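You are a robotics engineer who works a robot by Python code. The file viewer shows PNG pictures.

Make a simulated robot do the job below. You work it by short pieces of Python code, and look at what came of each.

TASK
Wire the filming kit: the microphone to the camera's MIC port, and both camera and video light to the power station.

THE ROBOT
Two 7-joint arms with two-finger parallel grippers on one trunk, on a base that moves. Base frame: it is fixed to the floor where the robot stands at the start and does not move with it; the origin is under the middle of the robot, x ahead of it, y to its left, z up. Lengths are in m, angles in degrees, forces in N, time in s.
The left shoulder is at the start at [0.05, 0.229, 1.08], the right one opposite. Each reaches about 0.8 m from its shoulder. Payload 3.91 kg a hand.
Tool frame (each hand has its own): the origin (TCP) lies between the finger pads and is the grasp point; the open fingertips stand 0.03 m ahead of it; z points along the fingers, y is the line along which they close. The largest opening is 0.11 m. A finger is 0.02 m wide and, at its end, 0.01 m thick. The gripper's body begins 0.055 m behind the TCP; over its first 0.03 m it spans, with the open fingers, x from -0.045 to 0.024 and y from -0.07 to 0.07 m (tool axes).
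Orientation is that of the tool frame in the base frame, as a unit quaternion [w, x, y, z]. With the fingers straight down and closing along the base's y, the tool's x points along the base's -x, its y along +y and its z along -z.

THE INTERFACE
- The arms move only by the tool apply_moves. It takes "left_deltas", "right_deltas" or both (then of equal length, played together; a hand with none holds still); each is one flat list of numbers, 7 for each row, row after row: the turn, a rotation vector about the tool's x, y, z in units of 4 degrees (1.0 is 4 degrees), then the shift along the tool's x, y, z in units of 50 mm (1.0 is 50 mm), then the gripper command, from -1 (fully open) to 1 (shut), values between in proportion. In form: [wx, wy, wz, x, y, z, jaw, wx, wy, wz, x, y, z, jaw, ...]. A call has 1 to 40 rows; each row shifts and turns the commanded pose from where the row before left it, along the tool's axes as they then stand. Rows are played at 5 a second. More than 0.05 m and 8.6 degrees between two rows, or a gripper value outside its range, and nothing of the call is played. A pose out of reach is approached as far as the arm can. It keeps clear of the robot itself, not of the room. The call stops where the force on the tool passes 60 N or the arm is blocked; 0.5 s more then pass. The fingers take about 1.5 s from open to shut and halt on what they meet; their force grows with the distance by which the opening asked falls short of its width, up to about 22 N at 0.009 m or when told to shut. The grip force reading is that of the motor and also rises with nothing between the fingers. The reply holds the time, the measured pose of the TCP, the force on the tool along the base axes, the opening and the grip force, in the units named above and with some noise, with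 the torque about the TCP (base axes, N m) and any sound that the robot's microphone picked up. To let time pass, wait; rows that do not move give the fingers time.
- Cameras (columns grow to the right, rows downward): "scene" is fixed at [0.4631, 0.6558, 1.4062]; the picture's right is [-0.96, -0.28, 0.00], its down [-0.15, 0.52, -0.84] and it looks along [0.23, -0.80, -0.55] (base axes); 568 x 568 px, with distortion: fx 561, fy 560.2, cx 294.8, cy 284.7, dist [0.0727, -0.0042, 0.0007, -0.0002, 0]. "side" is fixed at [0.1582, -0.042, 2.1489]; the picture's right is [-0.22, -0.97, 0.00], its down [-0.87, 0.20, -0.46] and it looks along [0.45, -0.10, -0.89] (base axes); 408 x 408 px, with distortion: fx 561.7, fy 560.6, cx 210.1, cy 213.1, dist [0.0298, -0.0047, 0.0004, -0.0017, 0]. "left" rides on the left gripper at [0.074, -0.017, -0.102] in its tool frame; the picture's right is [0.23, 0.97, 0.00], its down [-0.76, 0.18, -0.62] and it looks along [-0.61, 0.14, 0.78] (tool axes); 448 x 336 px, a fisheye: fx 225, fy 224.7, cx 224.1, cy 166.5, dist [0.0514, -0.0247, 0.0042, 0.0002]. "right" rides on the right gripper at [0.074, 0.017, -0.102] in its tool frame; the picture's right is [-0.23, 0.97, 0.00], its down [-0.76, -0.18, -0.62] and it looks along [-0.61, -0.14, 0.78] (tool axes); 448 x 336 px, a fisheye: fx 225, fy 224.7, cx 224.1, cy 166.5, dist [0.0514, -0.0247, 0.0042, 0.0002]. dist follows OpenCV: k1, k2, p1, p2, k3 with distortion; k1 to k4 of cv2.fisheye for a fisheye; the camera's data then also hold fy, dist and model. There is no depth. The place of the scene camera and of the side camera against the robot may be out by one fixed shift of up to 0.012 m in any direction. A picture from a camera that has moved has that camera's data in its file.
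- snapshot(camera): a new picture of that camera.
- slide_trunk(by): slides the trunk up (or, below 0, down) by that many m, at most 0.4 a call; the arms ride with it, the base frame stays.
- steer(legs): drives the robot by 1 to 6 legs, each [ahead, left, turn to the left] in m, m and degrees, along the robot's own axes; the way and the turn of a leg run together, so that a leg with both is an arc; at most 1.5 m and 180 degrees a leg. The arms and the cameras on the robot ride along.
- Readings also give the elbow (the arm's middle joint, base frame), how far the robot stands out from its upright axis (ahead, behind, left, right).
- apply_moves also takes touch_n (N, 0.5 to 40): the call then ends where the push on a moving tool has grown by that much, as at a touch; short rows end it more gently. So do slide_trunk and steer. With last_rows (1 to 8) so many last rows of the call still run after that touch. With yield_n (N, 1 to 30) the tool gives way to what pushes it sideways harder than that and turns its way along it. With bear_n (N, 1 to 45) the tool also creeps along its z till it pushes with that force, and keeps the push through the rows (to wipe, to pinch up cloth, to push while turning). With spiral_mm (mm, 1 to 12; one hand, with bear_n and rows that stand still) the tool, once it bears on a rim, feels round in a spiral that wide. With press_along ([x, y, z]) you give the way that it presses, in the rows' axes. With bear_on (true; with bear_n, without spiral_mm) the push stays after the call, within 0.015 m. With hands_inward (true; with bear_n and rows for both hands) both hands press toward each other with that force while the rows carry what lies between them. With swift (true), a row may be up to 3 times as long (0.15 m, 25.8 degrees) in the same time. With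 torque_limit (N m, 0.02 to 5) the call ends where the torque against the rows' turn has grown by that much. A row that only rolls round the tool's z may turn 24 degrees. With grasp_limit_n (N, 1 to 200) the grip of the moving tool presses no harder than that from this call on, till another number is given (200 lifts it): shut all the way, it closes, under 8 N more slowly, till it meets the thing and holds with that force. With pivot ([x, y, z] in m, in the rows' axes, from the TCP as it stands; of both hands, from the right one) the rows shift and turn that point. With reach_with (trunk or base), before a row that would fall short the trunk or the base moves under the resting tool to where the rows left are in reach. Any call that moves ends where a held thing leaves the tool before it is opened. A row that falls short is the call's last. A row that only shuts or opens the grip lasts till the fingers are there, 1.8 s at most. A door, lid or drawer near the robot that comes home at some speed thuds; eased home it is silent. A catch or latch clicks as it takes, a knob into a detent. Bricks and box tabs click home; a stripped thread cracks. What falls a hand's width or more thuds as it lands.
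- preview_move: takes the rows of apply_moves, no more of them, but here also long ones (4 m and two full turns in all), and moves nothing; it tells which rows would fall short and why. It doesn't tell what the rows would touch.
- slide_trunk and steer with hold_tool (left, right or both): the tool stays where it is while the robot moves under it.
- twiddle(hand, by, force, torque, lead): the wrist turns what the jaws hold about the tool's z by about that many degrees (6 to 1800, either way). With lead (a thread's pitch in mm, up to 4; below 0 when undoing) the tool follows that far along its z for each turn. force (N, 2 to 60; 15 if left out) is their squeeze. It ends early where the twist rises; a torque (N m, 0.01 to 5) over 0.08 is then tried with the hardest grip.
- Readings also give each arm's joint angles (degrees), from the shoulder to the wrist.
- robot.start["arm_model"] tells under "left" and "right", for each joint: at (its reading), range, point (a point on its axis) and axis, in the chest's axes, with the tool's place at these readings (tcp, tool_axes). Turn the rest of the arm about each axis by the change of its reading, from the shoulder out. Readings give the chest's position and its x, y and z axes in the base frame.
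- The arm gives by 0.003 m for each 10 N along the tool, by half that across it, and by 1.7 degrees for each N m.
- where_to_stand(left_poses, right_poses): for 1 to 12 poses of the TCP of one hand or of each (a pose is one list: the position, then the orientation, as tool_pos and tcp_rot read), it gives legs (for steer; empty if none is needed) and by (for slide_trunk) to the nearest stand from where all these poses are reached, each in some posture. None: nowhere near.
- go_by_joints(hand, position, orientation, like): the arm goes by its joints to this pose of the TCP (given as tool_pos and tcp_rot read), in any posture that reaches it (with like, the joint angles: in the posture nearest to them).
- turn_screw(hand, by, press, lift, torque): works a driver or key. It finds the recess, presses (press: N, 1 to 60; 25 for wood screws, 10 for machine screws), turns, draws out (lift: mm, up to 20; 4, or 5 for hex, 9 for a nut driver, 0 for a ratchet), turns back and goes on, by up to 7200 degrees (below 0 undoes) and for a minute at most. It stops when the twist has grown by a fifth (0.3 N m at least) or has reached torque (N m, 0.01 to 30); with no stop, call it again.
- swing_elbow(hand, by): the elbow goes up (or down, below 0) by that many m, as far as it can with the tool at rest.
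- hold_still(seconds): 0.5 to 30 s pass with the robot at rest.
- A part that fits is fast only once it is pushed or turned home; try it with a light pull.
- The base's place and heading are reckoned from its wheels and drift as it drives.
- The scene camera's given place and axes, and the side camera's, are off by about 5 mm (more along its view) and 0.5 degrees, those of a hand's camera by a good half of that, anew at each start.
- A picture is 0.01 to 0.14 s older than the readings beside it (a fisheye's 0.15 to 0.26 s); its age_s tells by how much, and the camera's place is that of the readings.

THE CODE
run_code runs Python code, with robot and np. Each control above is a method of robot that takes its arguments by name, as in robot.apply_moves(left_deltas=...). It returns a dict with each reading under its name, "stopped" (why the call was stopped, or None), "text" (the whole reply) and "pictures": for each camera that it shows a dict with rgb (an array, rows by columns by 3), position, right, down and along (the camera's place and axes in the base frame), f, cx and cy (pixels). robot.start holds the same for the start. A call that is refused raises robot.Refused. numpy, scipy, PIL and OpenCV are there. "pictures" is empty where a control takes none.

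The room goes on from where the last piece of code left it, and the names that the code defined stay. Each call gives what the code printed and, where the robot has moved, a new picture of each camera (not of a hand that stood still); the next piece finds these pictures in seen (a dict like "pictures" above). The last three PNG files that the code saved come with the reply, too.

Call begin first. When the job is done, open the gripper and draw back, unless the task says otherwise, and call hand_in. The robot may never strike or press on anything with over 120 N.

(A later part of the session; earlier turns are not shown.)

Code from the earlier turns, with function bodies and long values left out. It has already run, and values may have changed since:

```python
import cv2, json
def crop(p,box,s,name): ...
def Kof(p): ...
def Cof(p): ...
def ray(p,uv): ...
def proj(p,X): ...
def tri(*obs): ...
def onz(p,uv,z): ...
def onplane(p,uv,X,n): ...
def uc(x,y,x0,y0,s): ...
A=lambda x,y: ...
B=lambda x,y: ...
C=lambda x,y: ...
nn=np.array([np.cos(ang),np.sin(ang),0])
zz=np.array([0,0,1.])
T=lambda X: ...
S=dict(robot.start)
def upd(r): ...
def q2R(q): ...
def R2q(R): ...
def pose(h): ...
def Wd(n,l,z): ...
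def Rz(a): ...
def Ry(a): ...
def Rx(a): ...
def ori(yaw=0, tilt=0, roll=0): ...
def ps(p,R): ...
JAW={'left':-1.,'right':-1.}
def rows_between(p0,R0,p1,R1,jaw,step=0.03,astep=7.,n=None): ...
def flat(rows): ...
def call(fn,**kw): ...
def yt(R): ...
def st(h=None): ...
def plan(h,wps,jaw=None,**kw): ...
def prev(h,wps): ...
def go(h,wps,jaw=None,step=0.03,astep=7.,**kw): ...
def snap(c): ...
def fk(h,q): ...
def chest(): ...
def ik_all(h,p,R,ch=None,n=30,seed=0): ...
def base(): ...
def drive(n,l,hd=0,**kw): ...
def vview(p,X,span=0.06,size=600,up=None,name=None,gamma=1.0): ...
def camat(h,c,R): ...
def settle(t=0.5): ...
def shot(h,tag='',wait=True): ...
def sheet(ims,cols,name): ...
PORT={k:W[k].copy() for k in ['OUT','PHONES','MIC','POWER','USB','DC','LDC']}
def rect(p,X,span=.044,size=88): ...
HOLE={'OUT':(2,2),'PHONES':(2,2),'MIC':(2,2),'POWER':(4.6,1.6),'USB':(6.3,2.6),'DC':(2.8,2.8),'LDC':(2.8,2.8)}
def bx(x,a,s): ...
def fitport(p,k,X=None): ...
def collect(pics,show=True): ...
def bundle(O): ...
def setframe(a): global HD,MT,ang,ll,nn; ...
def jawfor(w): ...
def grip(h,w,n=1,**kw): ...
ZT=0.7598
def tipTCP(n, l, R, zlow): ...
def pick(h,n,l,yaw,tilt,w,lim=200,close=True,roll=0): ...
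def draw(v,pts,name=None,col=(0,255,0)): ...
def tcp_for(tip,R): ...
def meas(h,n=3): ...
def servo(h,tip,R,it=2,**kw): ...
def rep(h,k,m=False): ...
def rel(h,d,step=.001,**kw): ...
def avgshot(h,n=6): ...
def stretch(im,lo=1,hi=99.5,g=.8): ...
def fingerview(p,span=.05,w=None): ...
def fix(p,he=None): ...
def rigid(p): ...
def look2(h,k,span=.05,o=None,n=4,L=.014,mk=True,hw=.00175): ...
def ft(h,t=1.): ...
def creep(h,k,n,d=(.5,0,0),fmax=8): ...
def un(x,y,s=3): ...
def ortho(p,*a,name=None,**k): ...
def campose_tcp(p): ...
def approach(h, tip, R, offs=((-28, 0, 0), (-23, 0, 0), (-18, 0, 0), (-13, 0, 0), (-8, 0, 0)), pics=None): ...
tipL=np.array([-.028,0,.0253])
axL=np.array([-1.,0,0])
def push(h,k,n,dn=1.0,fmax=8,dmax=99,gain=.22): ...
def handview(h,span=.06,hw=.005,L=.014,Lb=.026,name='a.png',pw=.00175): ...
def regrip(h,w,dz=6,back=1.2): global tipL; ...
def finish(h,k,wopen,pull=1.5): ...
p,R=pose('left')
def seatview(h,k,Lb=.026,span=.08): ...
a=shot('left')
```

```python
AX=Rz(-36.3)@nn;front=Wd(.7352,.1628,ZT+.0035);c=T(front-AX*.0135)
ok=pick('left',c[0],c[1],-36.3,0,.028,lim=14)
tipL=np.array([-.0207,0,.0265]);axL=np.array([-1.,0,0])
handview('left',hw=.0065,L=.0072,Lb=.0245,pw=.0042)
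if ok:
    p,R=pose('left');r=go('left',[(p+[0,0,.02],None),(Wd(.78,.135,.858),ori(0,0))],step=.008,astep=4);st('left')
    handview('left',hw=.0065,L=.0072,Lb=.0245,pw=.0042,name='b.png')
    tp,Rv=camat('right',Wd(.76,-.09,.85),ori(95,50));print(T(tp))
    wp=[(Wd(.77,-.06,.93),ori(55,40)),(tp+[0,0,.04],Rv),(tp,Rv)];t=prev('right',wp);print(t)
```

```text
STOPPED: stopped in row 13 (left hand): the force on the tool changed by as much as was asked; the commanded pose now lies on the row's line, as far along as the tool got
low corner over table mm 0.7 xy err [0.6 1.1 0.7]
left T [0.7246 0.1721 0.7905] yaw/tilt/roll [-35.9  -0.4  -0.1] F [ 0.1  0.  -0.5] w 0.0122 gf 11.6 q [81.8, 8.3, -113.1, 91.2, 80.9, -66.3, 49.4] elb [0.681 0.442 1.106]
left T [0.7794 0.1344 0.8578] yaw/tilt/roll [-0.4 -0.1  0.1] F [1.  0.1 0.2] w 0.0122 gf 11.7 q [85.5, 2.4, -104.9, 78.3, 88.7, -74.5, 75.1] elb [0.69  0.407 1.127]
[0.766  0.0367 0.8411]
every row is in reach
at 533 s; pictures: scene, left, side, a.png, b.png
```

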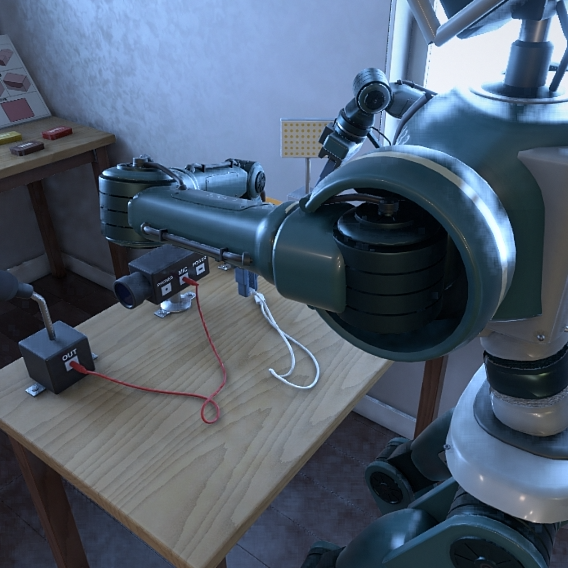

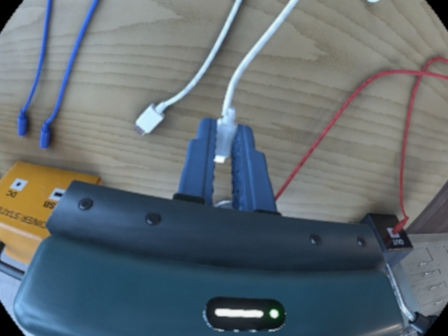

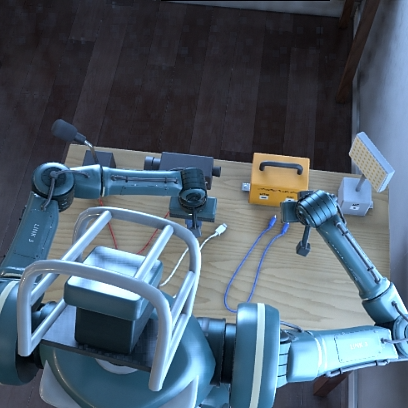

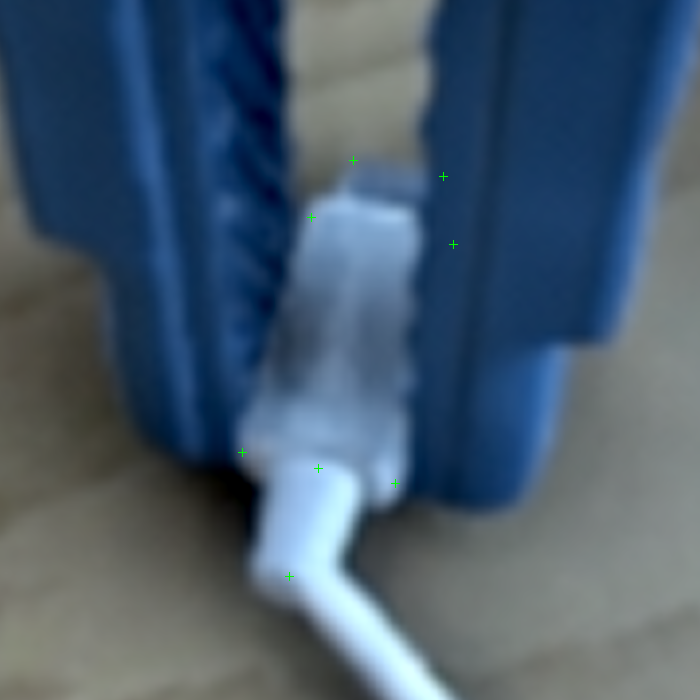

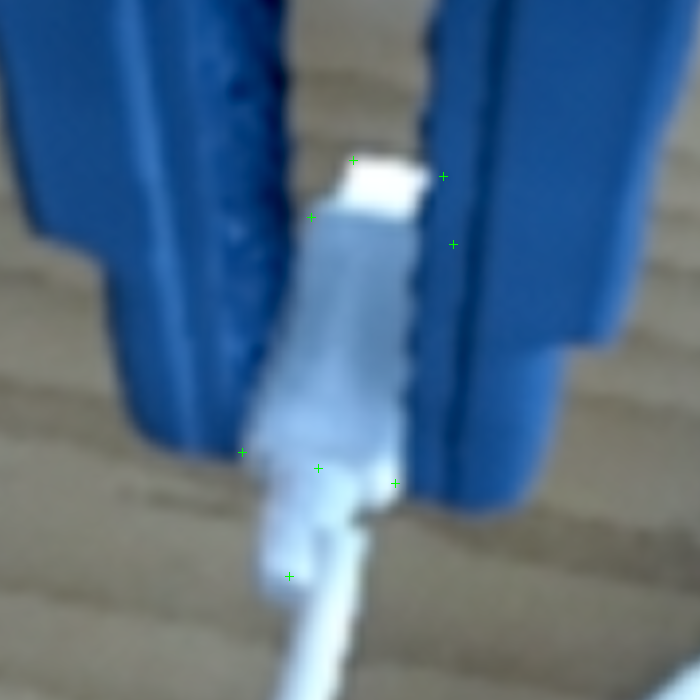

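```python
def goR(wps,lim=-.345,chunk=4,**kw):
    # right arm in short chunks, minding the elbow
    if 'jaw' in kw: JAW['right']=kw.pop('jaw')
    rows=plan('right',wps,step=kw.pop('step',.02),astep=kw.pop('astep',5));mn=0
    for i in range(0,len(rows),chunk):
        r=call('apply_moves',right_deltas=flat(rows[i:i+chunk]),**kw);e=T(np.array(S['right_elbow']));mn=min(mn,e[1])
        if r['stopped']: return r
        if e[1]<lim:
            print('elbow near wall',e);call('swing_elbow',hand='right',by=-.05);print('->',T(np.array(S['right_elbow'])))
    print('min elbow l',round(mn,3));return r
goR(wp);st('right')
def sideview(h,o,span=.06,L=.014,Lb=.026,name='a.png'):
    settle();b=avgshot(o,4);p,R=pose(h);t=p+R@tipL
    vb=vview(fix(b),t-R@axL*.02,span,800,up=zz);vb['rgb']=stretch(vb['rgb']);return draw(vb,[t-R@axL*d for d in(0,L,L+Lb,L+Lb+.01)]+[p+R@[x,y,.03] for x in(-.01,.01) for y in(-.016,.016)],name)
sideview('left','right',L=.0072,Lb=.0245);
```

```text
min elbow l -0.329
right T [0.766  0.0366 0.8384] yaw/tilt/roll [94.9 49.8  0.1] F [-0.4  0.8 -0.2] w 0.0036 gf 0.0 q [25.6, 41.7, -34.2, 95.5, 93.9, -74.3, -69.4] elb [ 0.511 -0.242  0.949]
at 540 s; pictures: scene, right, side, a.png
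```

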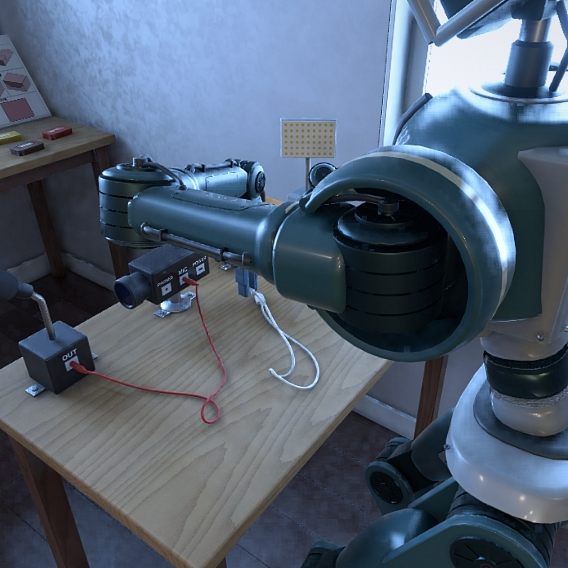

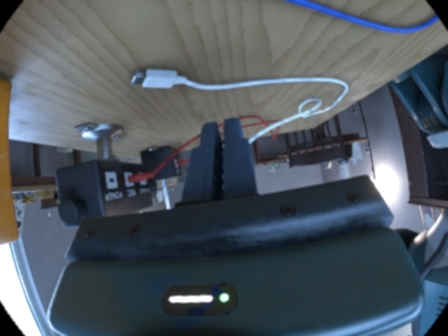

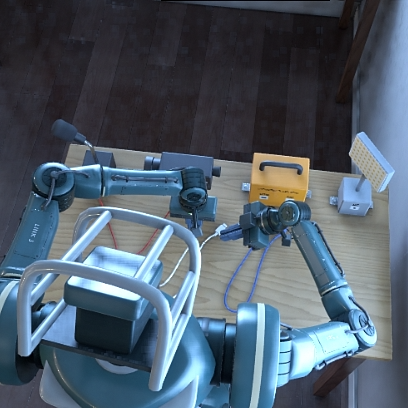

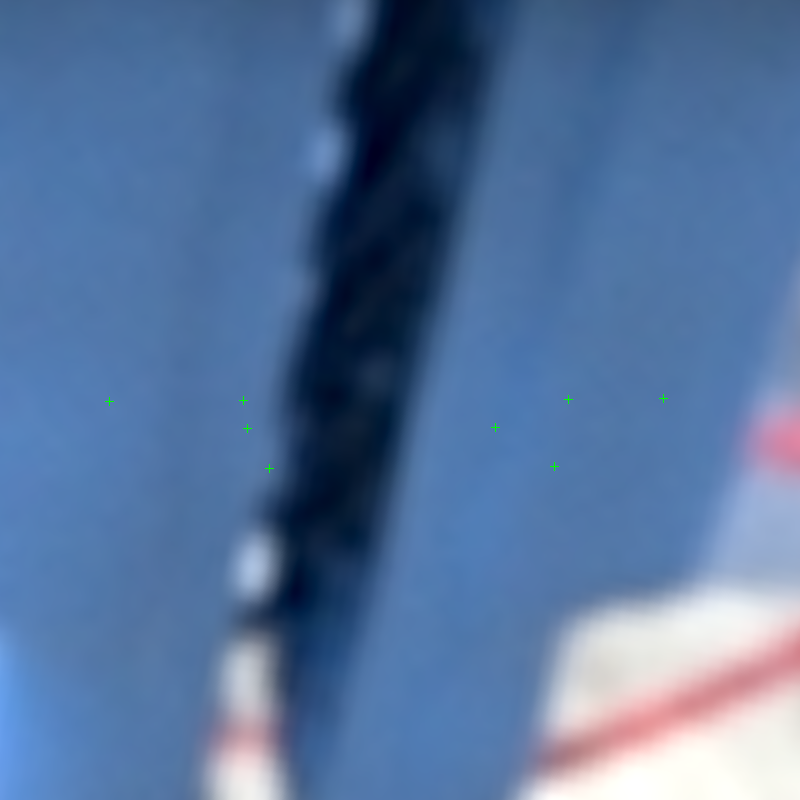

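```python
def portstrip(PP,k,name='a.png'):
    ims=[]
    for s in PP:
        im,U,V,uv=rect(fix(s),PORT[k],span=.03,size=300);im=stretch(im).copy();cv2.drawMarker(im,(150,150),(0,255,0),0,8)
        hw,hh=HOLE[k]
        for x in(-hw,hw):
            for y in(-9.8,9.8,0): cv2.circle(im,(int(150+x*10),int(150+y*10)),1,(255,0,0),-1)
        ims.append(im)
    sheet(ims,5,name)
PP=[];approach('left',PORT['POWER'],ori(0,0),offs=((-28,-5,0),(-23,-5,0),(-18,-5,0),(-13,-5,0),(-8,-5,0)),pics=PP);st('left')
portstrip(PP,'POWER')
p,R=pose('right');goR([(p+Wd(-.01,0,0),ori(104,50))])
sideview('left','right',L=.0072,Lb=.0245,name='b.png',span=.07);
```

```text
mean err mm [ 1.4  -1.16  0.45] sd [0.79 0.65 0.79] rot [-0.05 -0.36 -0.13]
left T [0.8712 0.129  0.8588] yaw/tilt/roll [-0.1  0.4 -0.1] F [ 0.4 -0.   0.3] w 0.0122 gf 11.2 q [82.3, -7.4, -100.9, 47.2, 90.9, -77.4, 54.0] elb [0.682 0.356 1.112]
min elbow l -0.239
at 551 s; pictures: scene, right, left, side, a.png, b.png
```

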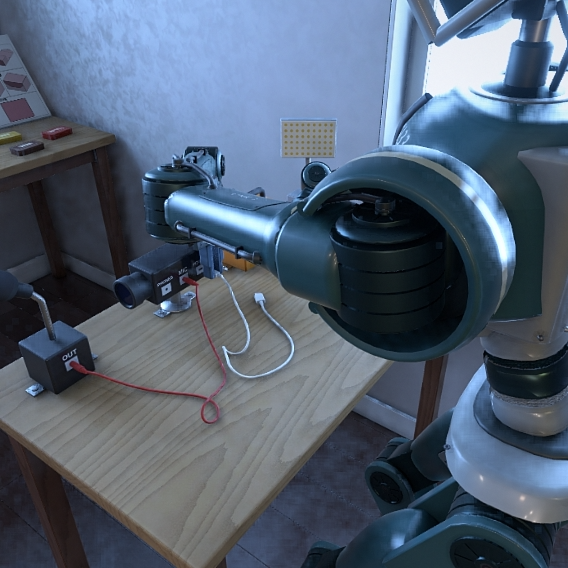

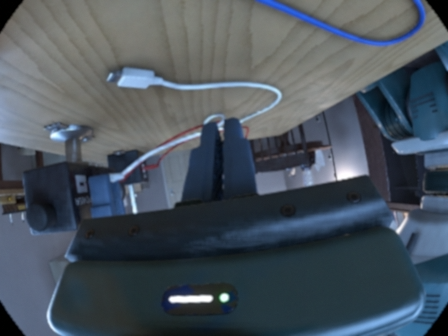

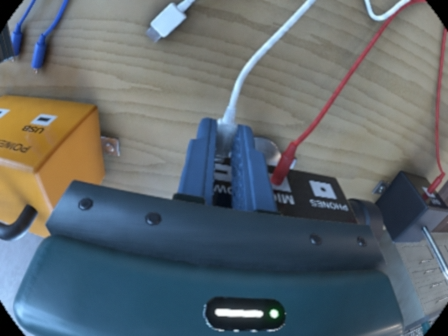

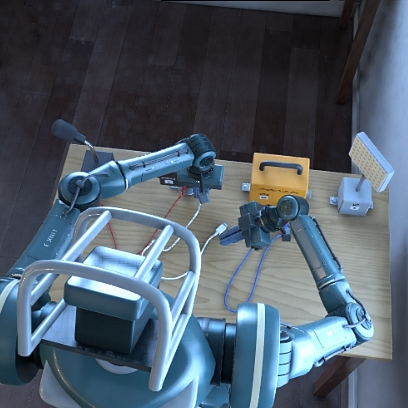

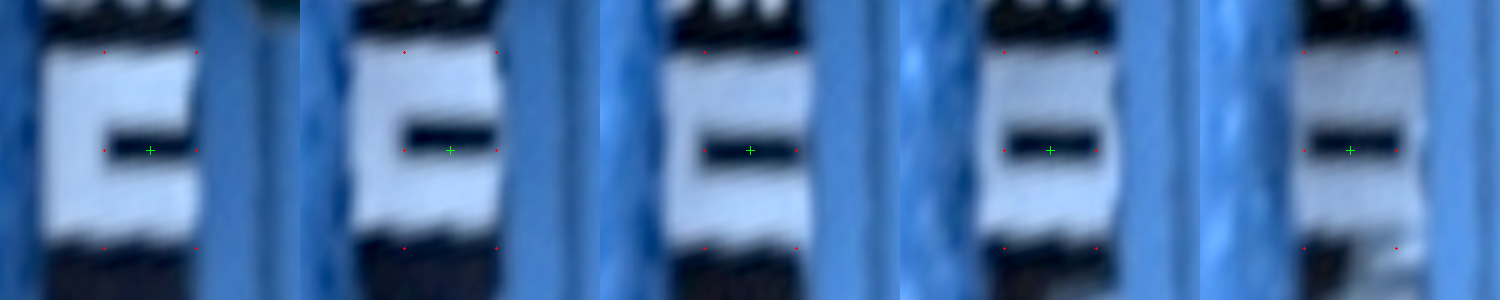

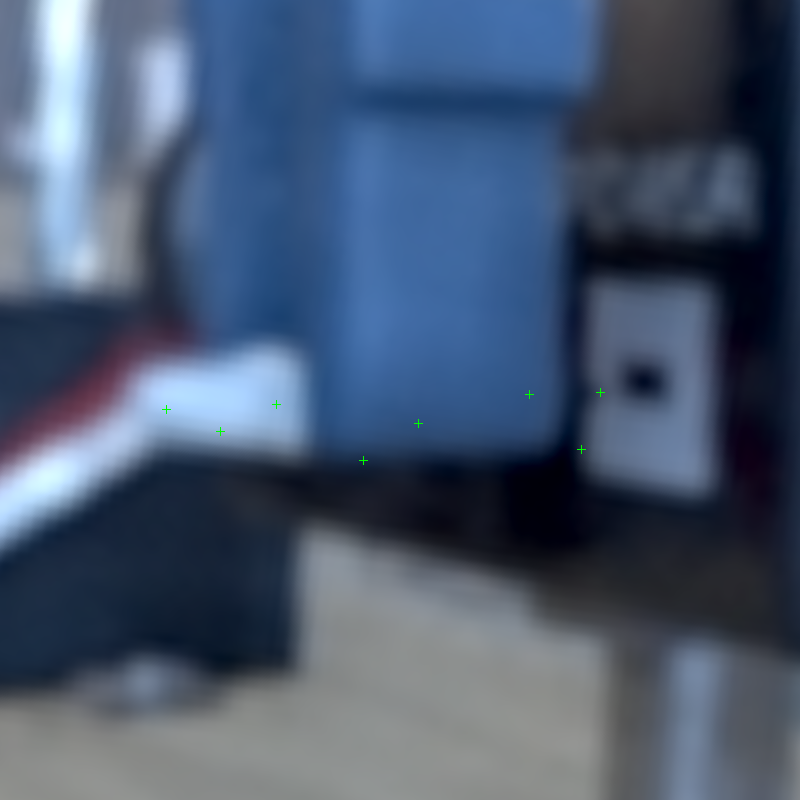

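```python
rel('left',(5,4.7,.4),step=.002);print(ft('left'))
handview('left',hw=.0065,L=.0072,Lb=.0245,pw=.0042,name='a.png',span=.05)
creep('left','POWER',6,d=(1.0,0,0),fmax=2.8)
handview('left',hw=.0065,L=.0072,Lb=.0245,pw=.0042,name='b.png',span=.05)
sideview('left','right',L=.0072,Lb=.0245,name='c.png',span=.07);
```

```text
(array([ 0.2136, -0.5607, -0.5   ]), array([ 0.02  , -0.0245,  0.    ]))
0 [-2.7 -0.5  1.3] F [ 0.4 -0.1 -0.5] Q [-0.02  0.02 -0.02] 0.0122 []
1 [-2.2  0.1 -0.2] F [ 0.2 -0.2 -0.3] Q [-0.02 -0.02 -0.01] 0.0122 []
2 [-2.3  0.1 -0.3] F [ 0.3 -0.4 -0.3] Q [-0.01 -0.04 -0.01] 0.0122 []
3 [-0.1  0.4  1. ] F [ 0.4 -0.1 -3.7] Q [0.05 0.05 0.03] 0.0122 []
at 561 s; pictures: scene, left, side, a.png, b.png, c.png
```

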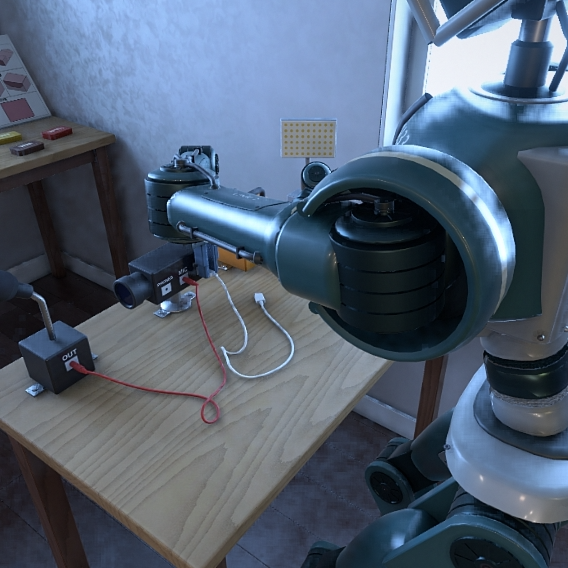

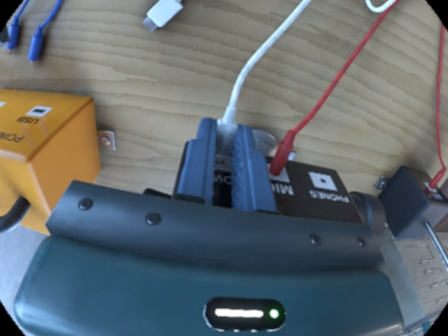

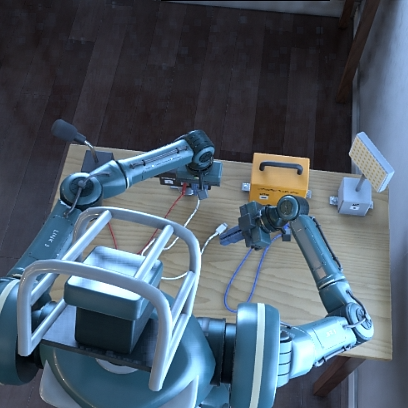

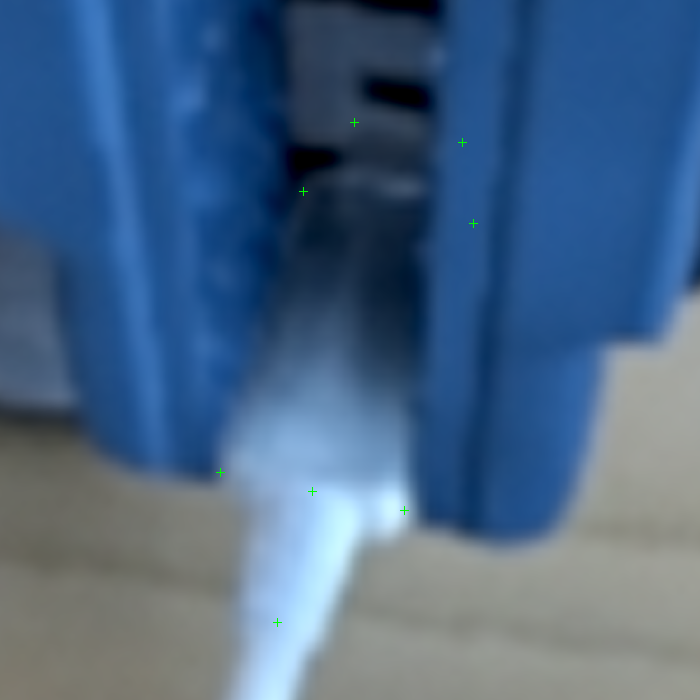

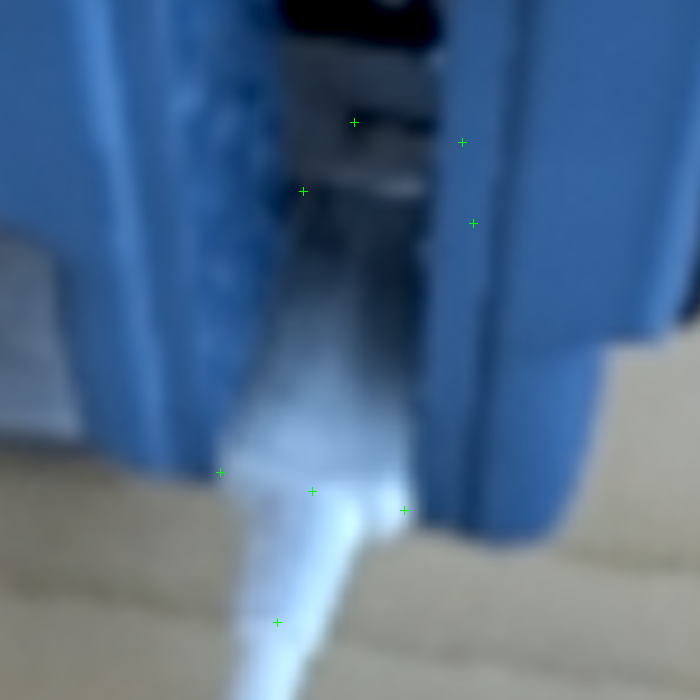

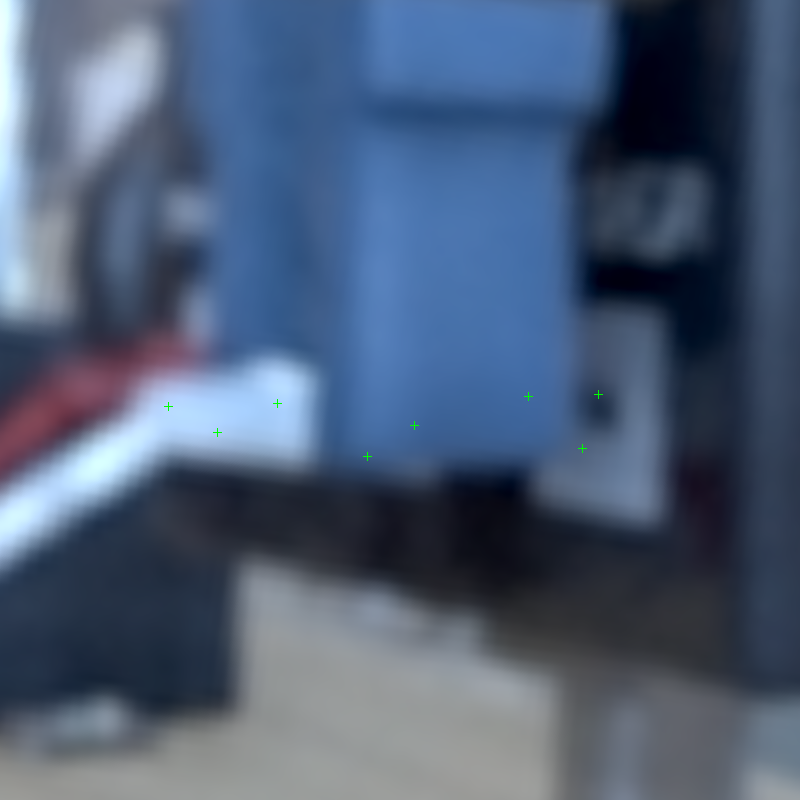

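```python
push('left','POWER',1,dn=0.)
push('left','POWER',7,dn=.9,fmax=7,dmax=5)
handview('left',hw=.0065,L=.0072,Lb=.0245,pw=.0042,name='b.png',span=.05);
```

```text
0 [0.2 0.1 0.9] F [-0.  -0.4 -0.1] Q [0.02 0.03 0.  ] 0.0122 []
0 [-0.1 -0.2  1.1] F [-3.1  1.4 -0.1] Q [ 0.03  0.1  -0.01] 0.0122 []
1 [ 0.3 -0.   1. ] F [-4.1  0.1  0.5] Q [-0.02  0.09  0.03] 0.0122 []
2 [ 0.4 -0.1  1.1] F [-4.6 -1.3  0.7] Q [0.03 0.1  0.02] 0.0122 []
3 [ 1.1 -0.1 -0.2] F [-5.1  0.3 -0.4] Q [0.02 0.11 0.04] 0.0122 []
4 [ 1.8 -0.1 -0.6] F [-7.8  0.1  0.6] Q [0.04 0.17 0.03] 0.0122 []
at 569 s; pictures: scene, side, b.png
```

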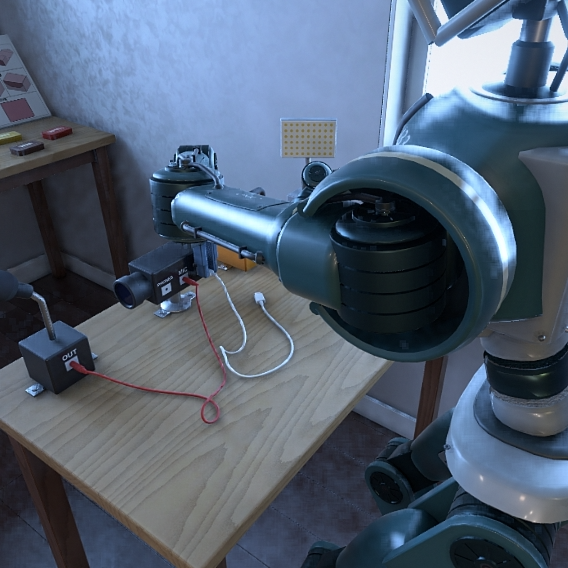

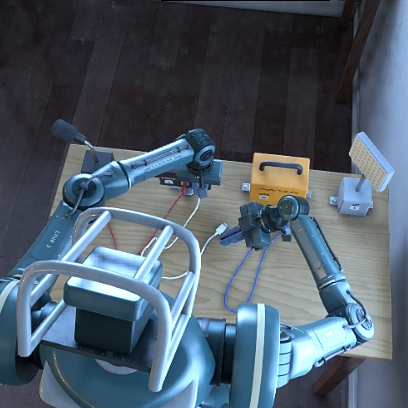

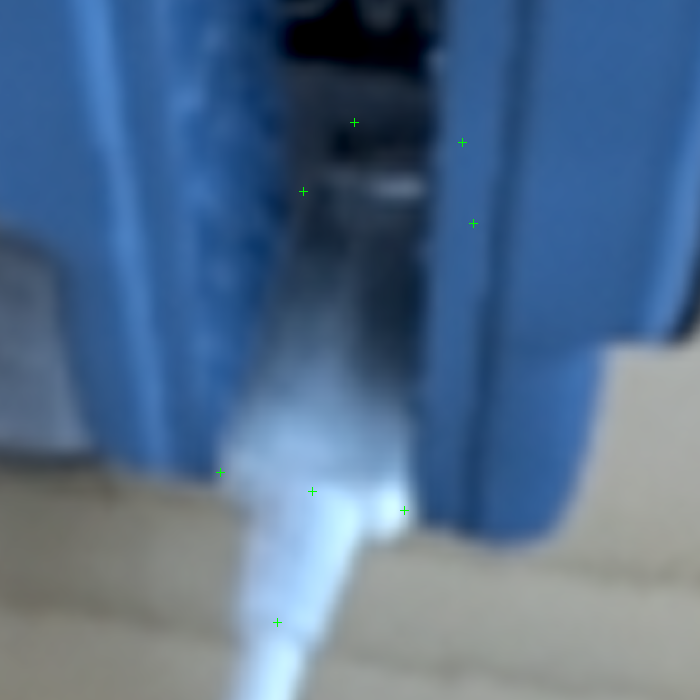

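```python
push('left','POWER',8,dn=1.0,fmax=13.5)
handview('left',hw=.0065,L=.0072,Lb=.0245,pw=.0042,name='b.png',span=.05);
sideview('left','right',L=.0072,Lb=.0245,name='c.png',span=.07);
```

```text
0 [ 2.2 -0.3 -0.7] F [-8.2  1.5  1. ] Q [0.03 0.2  0.  ] 0.0122 []
1 [1.7 0.1 0.1] F [-10.2   0.9   0.7] Q [0.04 0.21 0.02] 0.0122 []
2 [1.7 0.1 0.2] F [-9.6  1.1  0.6] Q [0.03 0.23 0.05] 0.0122 []
3 [ 3.6 -0.9  0.3] F [-11.2   1.4   1.4] Q [0.06 0.25 0.03] 0.0122 []
4 [ 5.7 -1.6  0.2] F [-9.5 -0.1 -0.5] Q [ 0.02  0.25 -0.01] 0.0122 ['heard: snap']
5 [ 5.7 -1.6  0.2] F [-9.1  0.3  0. ] Q [ 0.03  0.23 -0.02] 0.0122 []
6 [ 7.  -0.9 -0.2] F [-10.4   0.1  -0.5] Q [-0.03  0.25 -0.06] 0.0122 []
7 [ 7.  -0.9 -0.2] F [-12.1   0.1   0.3] Q [0.02 0.23 0.05] 0.0122 []
at 581 s; pictures: scene, left, side, b.png, c.png
```

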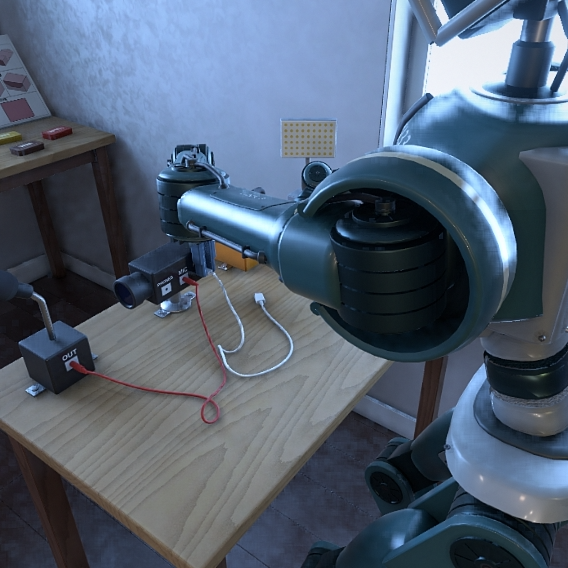

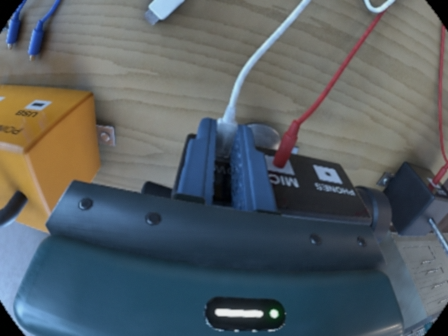

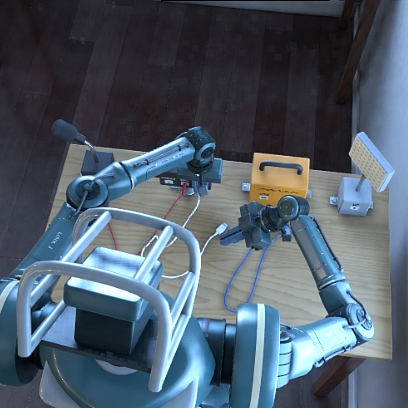

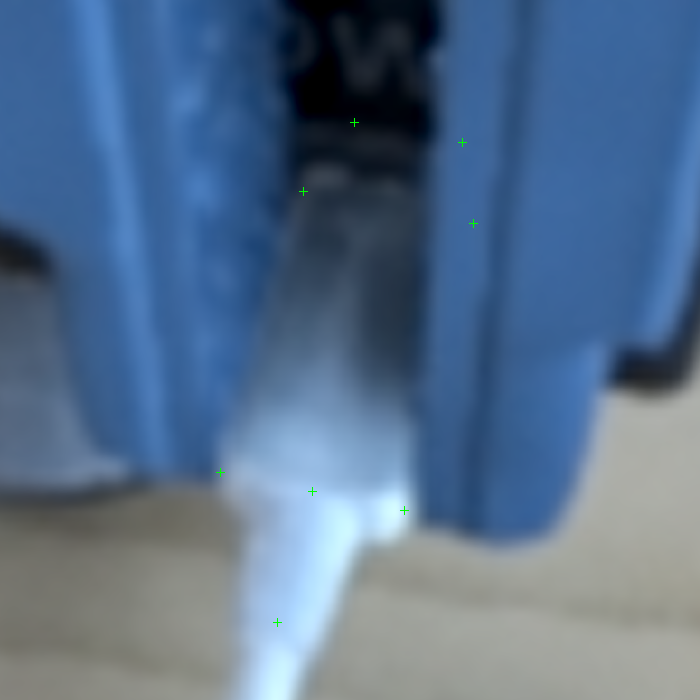

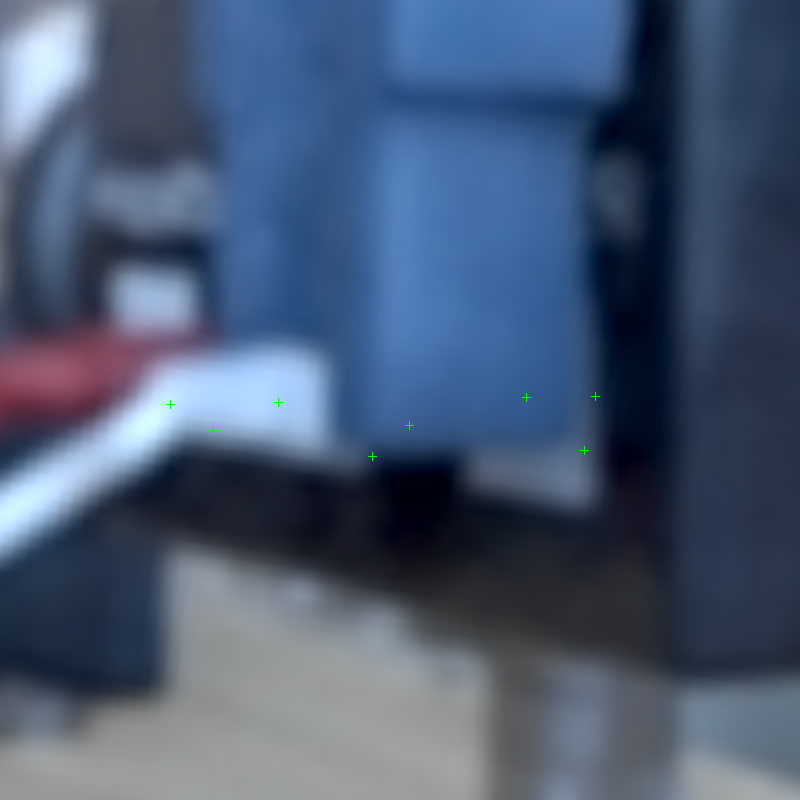

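```python
push('left','POWER',2,dn=1.0,fmax=14.5)
finish('left','POWER',.024)
p,R=pose('left');go('left',[(p+Wd(-.003,0,.04),R),(Wd(.80,.24,.95),ori(0,15))],step=.01);grip('left',.11)
p,R=pose('right');goR([(p+Wd(.02,0.04,0.0),ori(92,50))]);settle()
sheet([seatview('right','POWER',.0245),seatview('right','MIC')],2,'a.png')
```

```text
0 [ 8.6  1.1 -0.9] F [-12.2   1.4  -1.7] Q [0.   0.33 0.01] 0.0123 []
1 [ 9.2 -0.4  0. ] F [-12.4   1.    0. ] Q [0.05 0.3  0.04] 0.0123 []
0 [ 9.2 -0.4  0. ] F [-7.4 -0.8  0.1] Q [-0.01  0.21 -0.03] 0.0123 []
0 [ 9.2 -0.4  0.1] F [-4.2 -2.5 -2.9] Q [-0.04  0.14  0.06] 0.0123 []
0 [ 9.2 -0.4  0.1] F [-5.   1.  -0.6] Q [0.01 0.1  0.03] 0.0123 []
0 [ 9.2 -0.4  0.1] F [-3.7 -0.7 -0.2] Q [-0.01  0.09 -0.01] 0.0123 []
0 [ 9.3 -0.4  0.2] F [-2.7 -1.6  0. ] Q [-0.01  0.08 -0.01] 0.0123 []
0 [ 9.2 -0.4  0.2] F [-0.8 -2.7 -0.4] Q [-0.11  0.06 -0.04] 0.0123 []
0 [ 9.3 -0.3  0.1] F [ 0.5 -2.6 -0.9] Q [-0.08 -0.03 -0.04] 0.0123 []
0 [ 9.2 -0.3  0.2] F [ 2.1 -2.1 -1.3] Q [-0.07 -0.03 -0.04] 0.0123 []
0 [ 9.2 -0.4  0.1] F [-2.5  0.4  2.5] Q [0.04 0.04 0.  ] 0.0123 []
1 [ 9.3 -0.4  0.1] F [-2.7  0.6 -0.1] Q [-0.02  0.07  0.  ] 0.0123 []
0 [ 9.3 -0.4  0.2] F [-0.2  0.7  0.2] Q [-0.02  0.02  0.03] 0.0123 []
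min elbow l -0.219
at 607 s; pictures: scene, right, left, side, a.png
```

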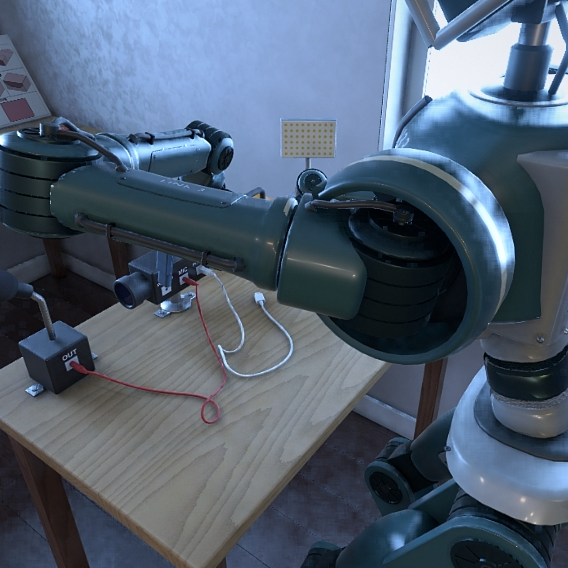

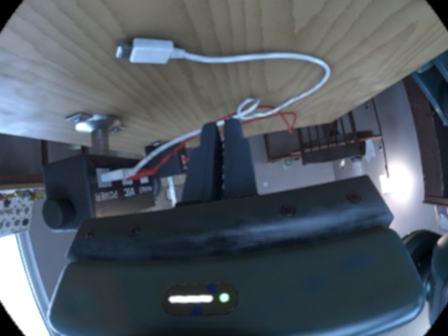

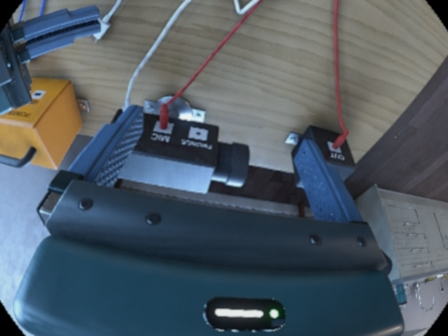

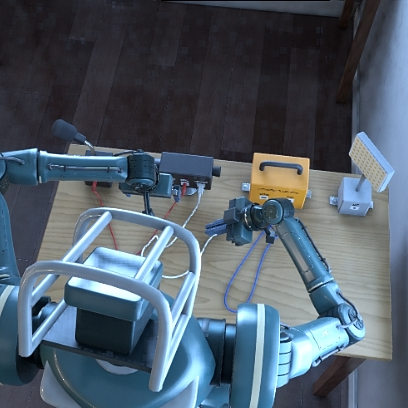

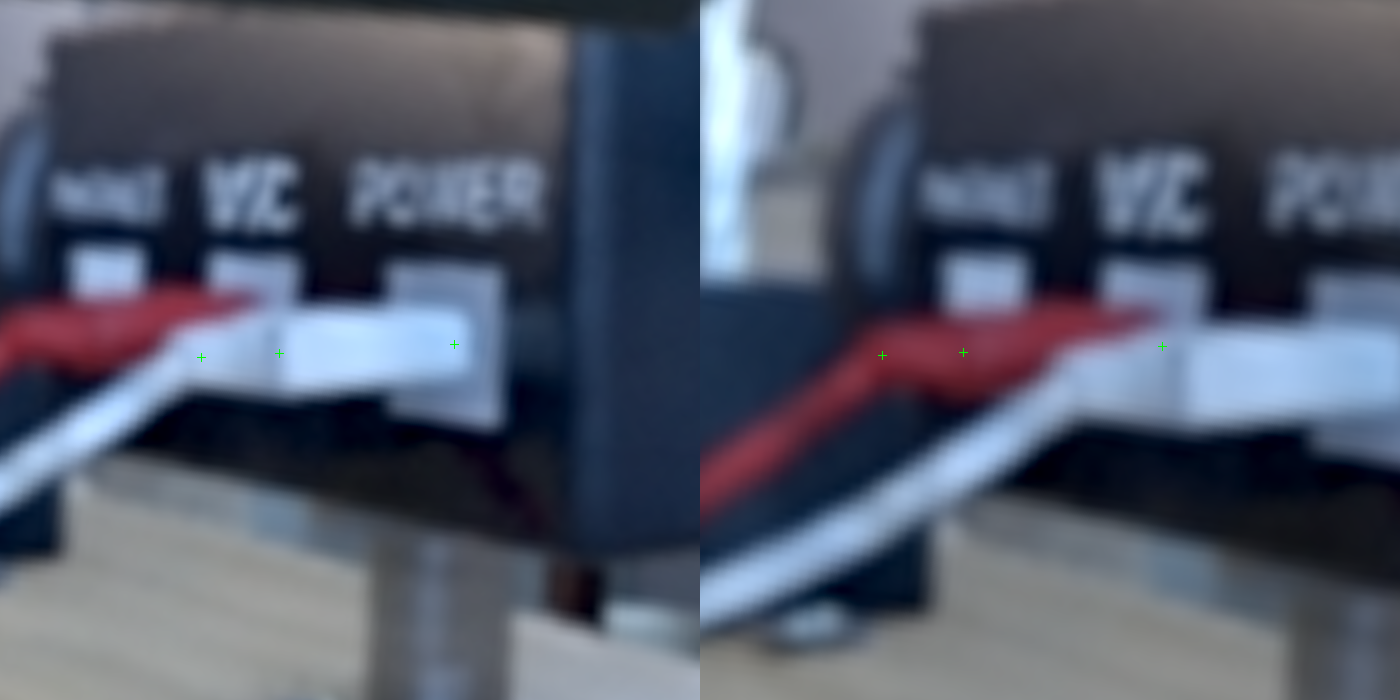

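```python
p,R=pose('right');goR([(p+Wd(-.02,-.04,0.0),ori(100,50))])
R=ori(0,0);tipL=np.array([-.0072-.0145,0,.0195]);tp=PORT['POWER']+Wd(.0072,-.0004,0)-R@tipL
go('left',[(Wd(.84,.15,.93),R),(tp+[0,0,.04],R)],jaw=jawfor(.024));grip('left',.024);settle()
go('left',[(tp+[0,0,.015],R)],step=.004,touch_n=3);settle();go('left',[(tp,R)],step=.003,touch_n=3);settle();rep('left','POWER')
handview('left',hw=.0065,L=.0072,Lb=.0245,pw=.0042,name='a.png',span=.06);
```

```text
min elbow l -0.244
tip-port [ 7.3 -0.2  0.7] F [-0.1  1.  -0.6] tq [ 0.01  0.01 -0.02] ori [ 0.1 -0.3  0.4] w 0.0242 []
at 616 s; pictures: scene, right, left, side, a.png
```

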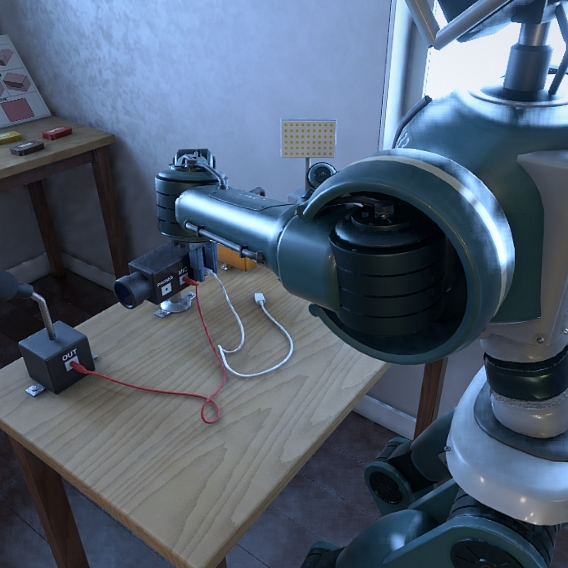

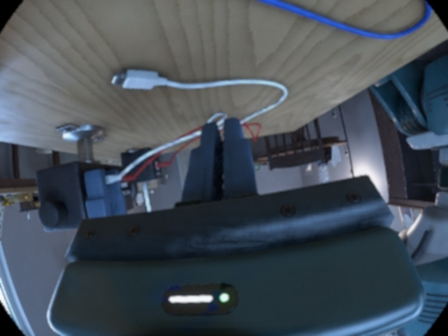

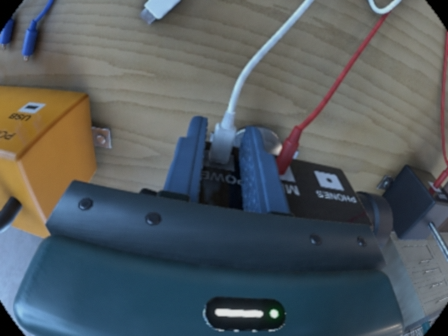

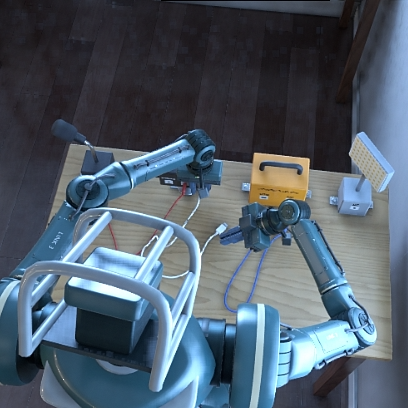

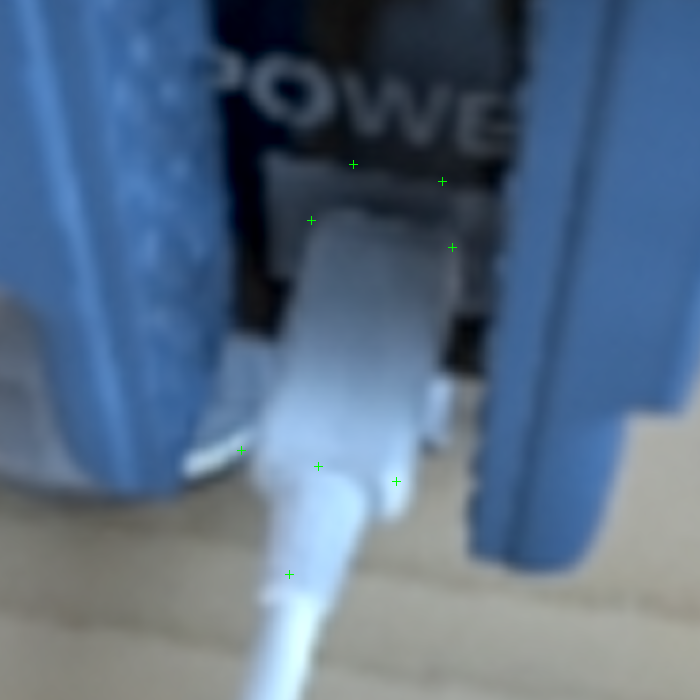

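```python
rel('left',(0,-.8,0));grip('left',0,grasp_limit_n=200);print(ft('left'),S['left_grip_width'],S['left_gripper_force'])
i0=handview('left',hw=.0065,L=.0072,Lb=.0245,pw=.0042,name=None,span=.05)
push('left','POWER',1,dn=0);push('left','POWER',8,dn=1.2,fmax=16)
i1=handview('left',hw=.0065,L=.0072,Lb=.0245,pw=.0042,name=None,span=.05);sheet([i0,i1],2,'a.png')
```

```text
(array([-1.5576, -2.0914, -1.4   ]), array([-0.0716,  0.0476, -0.02  ])) 0.012 22.2
0 [ 5.8  1.1 -0.7] F [-5.  -0.2  2.5] Q [0.02 0.09 0.  ] 0.012 []
0 [ 5.8  1.1 -0.7] F [-4.7  0.7  0.4] Q [0.01 0.07 0.  ] 0.012 []
1 [ 5.8  1.1 -0.7] F [-7.4  1.1  0.5] Q [0.04 0.14 0.  ] 0.012 []
2 [ 5.8  1.  -0.7] F [-11.    2.4   0.9] Q [0.05 0.19 0.08] 0.012 []
3 [ 5.9  1.  -0.7] F [-12.7   2.8   0.6] Q [0.07 0.22 0.08] 0.012 []
4 [ 5.9  1.  -0.7] F [-16.    1.9   2. ] Q [0.06 0.25 0.04] 0.012 []
at 626 s; pictures: scene, left, side, a.png
```

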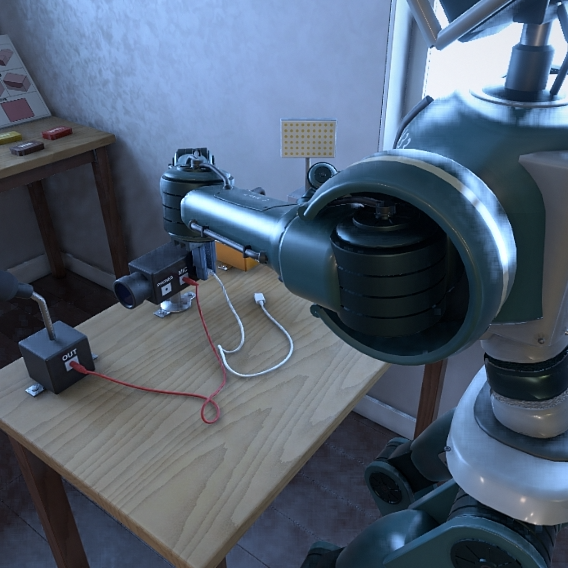

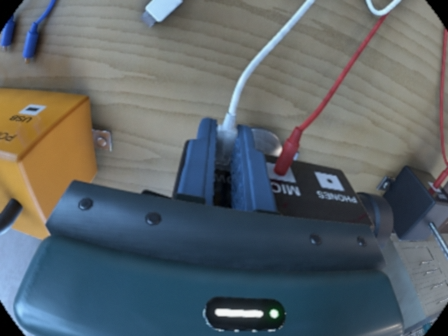

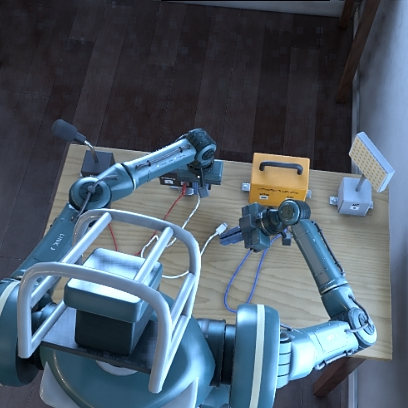

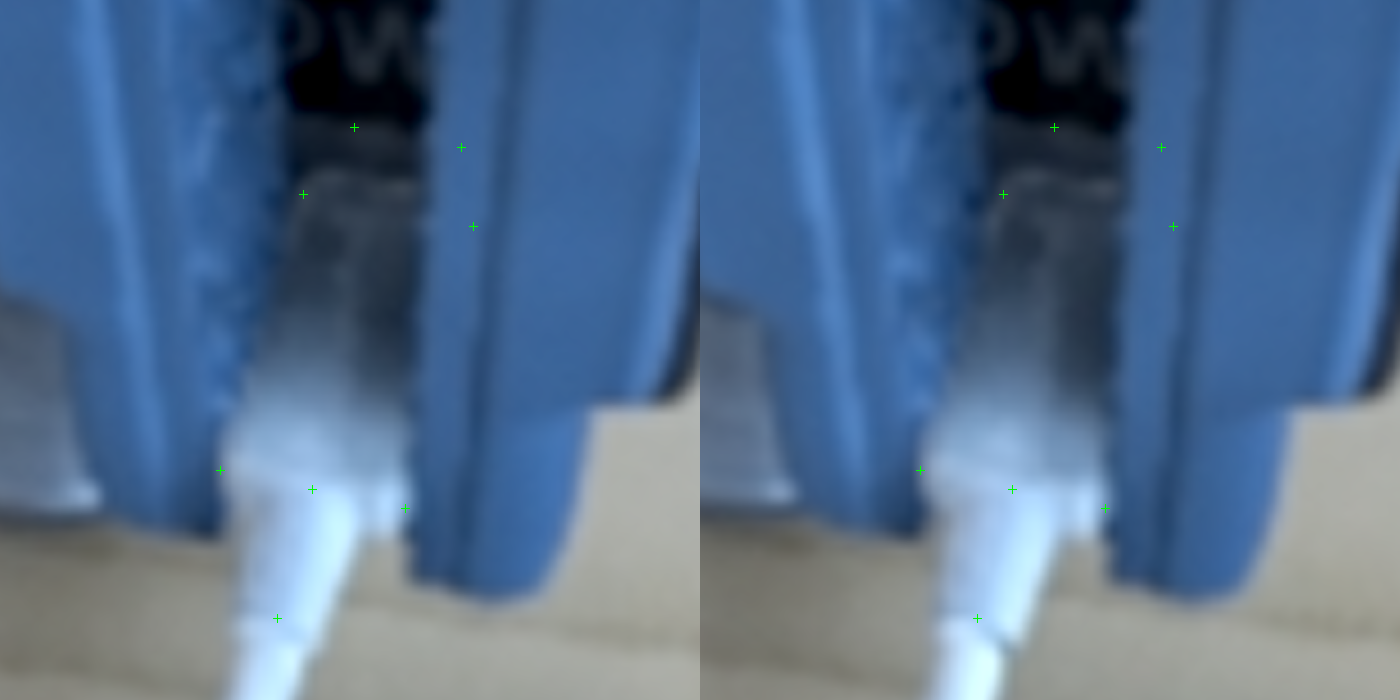

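```python
def unload(h,k,wopen):
    for i in range(10):
        F=T(np.array(S[h+'_wrist_force']))
        if F[0]>-2.5: break
        push(h,k,1,dn=-1.5 if F[0]<-5 else -.8,fmax=99)
    grip(h,wopen);settle()
unload('left','POWER',.024)
p,R=pose('left');go('left',[(p+Wd(-.003,0,.045),R),(Wd(.80,.28,.97),ori(0,15)),(Wd(.74,.36,.98),ori(-20,20))],step=.012);grip('left',.11)
wp=[(Wd(.75,-.01,.90),ori(60,30)),(Wd(.79,.04,.89),ori(-20,0)),(Wd(.822,.05,.825),ori(-30,0))];print(prev('right',wp))
goR(wp,jaw=jawfor(.06));st('right');a=shot('right')
ortho(a,.76,.86,.02,.11,z=ZT+.008,res=.000125,name='b.png',grid=.01);
```

```text
0 [ 5.8  1.  -0.7] F [-12.   -0.5  -1.5] Q [ 0.01  0.27 -0.01] 0.012 []
0 [ 5.8  1.  -0.7] F [-7.8 -1.6  0. ] Q [-0.05  0.18  0.01] 0.012 []
0 [ 5.9  1.1 -0.7] F [-5.1 -3.7  0.3] Q [-0.06  0.12 -0.01] 0.012 []
0 [ 5.9  1.1 -0.7] F [-2.1 -3.4 -0.6] Q [-0.04  0.09 -0.04] 0.012 []
every row is in reach
min elbow l -0.293
right T [0.8209 0.0489 0.8243] yaw/tilt/roll [-30.   -0.    0.1] F [-0.4 -0.9 -0.8] w 0.0604 gf 0.0 q [54.1, 28.6, -64.2, 88.2, 58.7, -94.7, 82.1] elb [ 0.623 -0.178  1.   ]
at 652 s; pictures: scene, right, left, side, b.png
```

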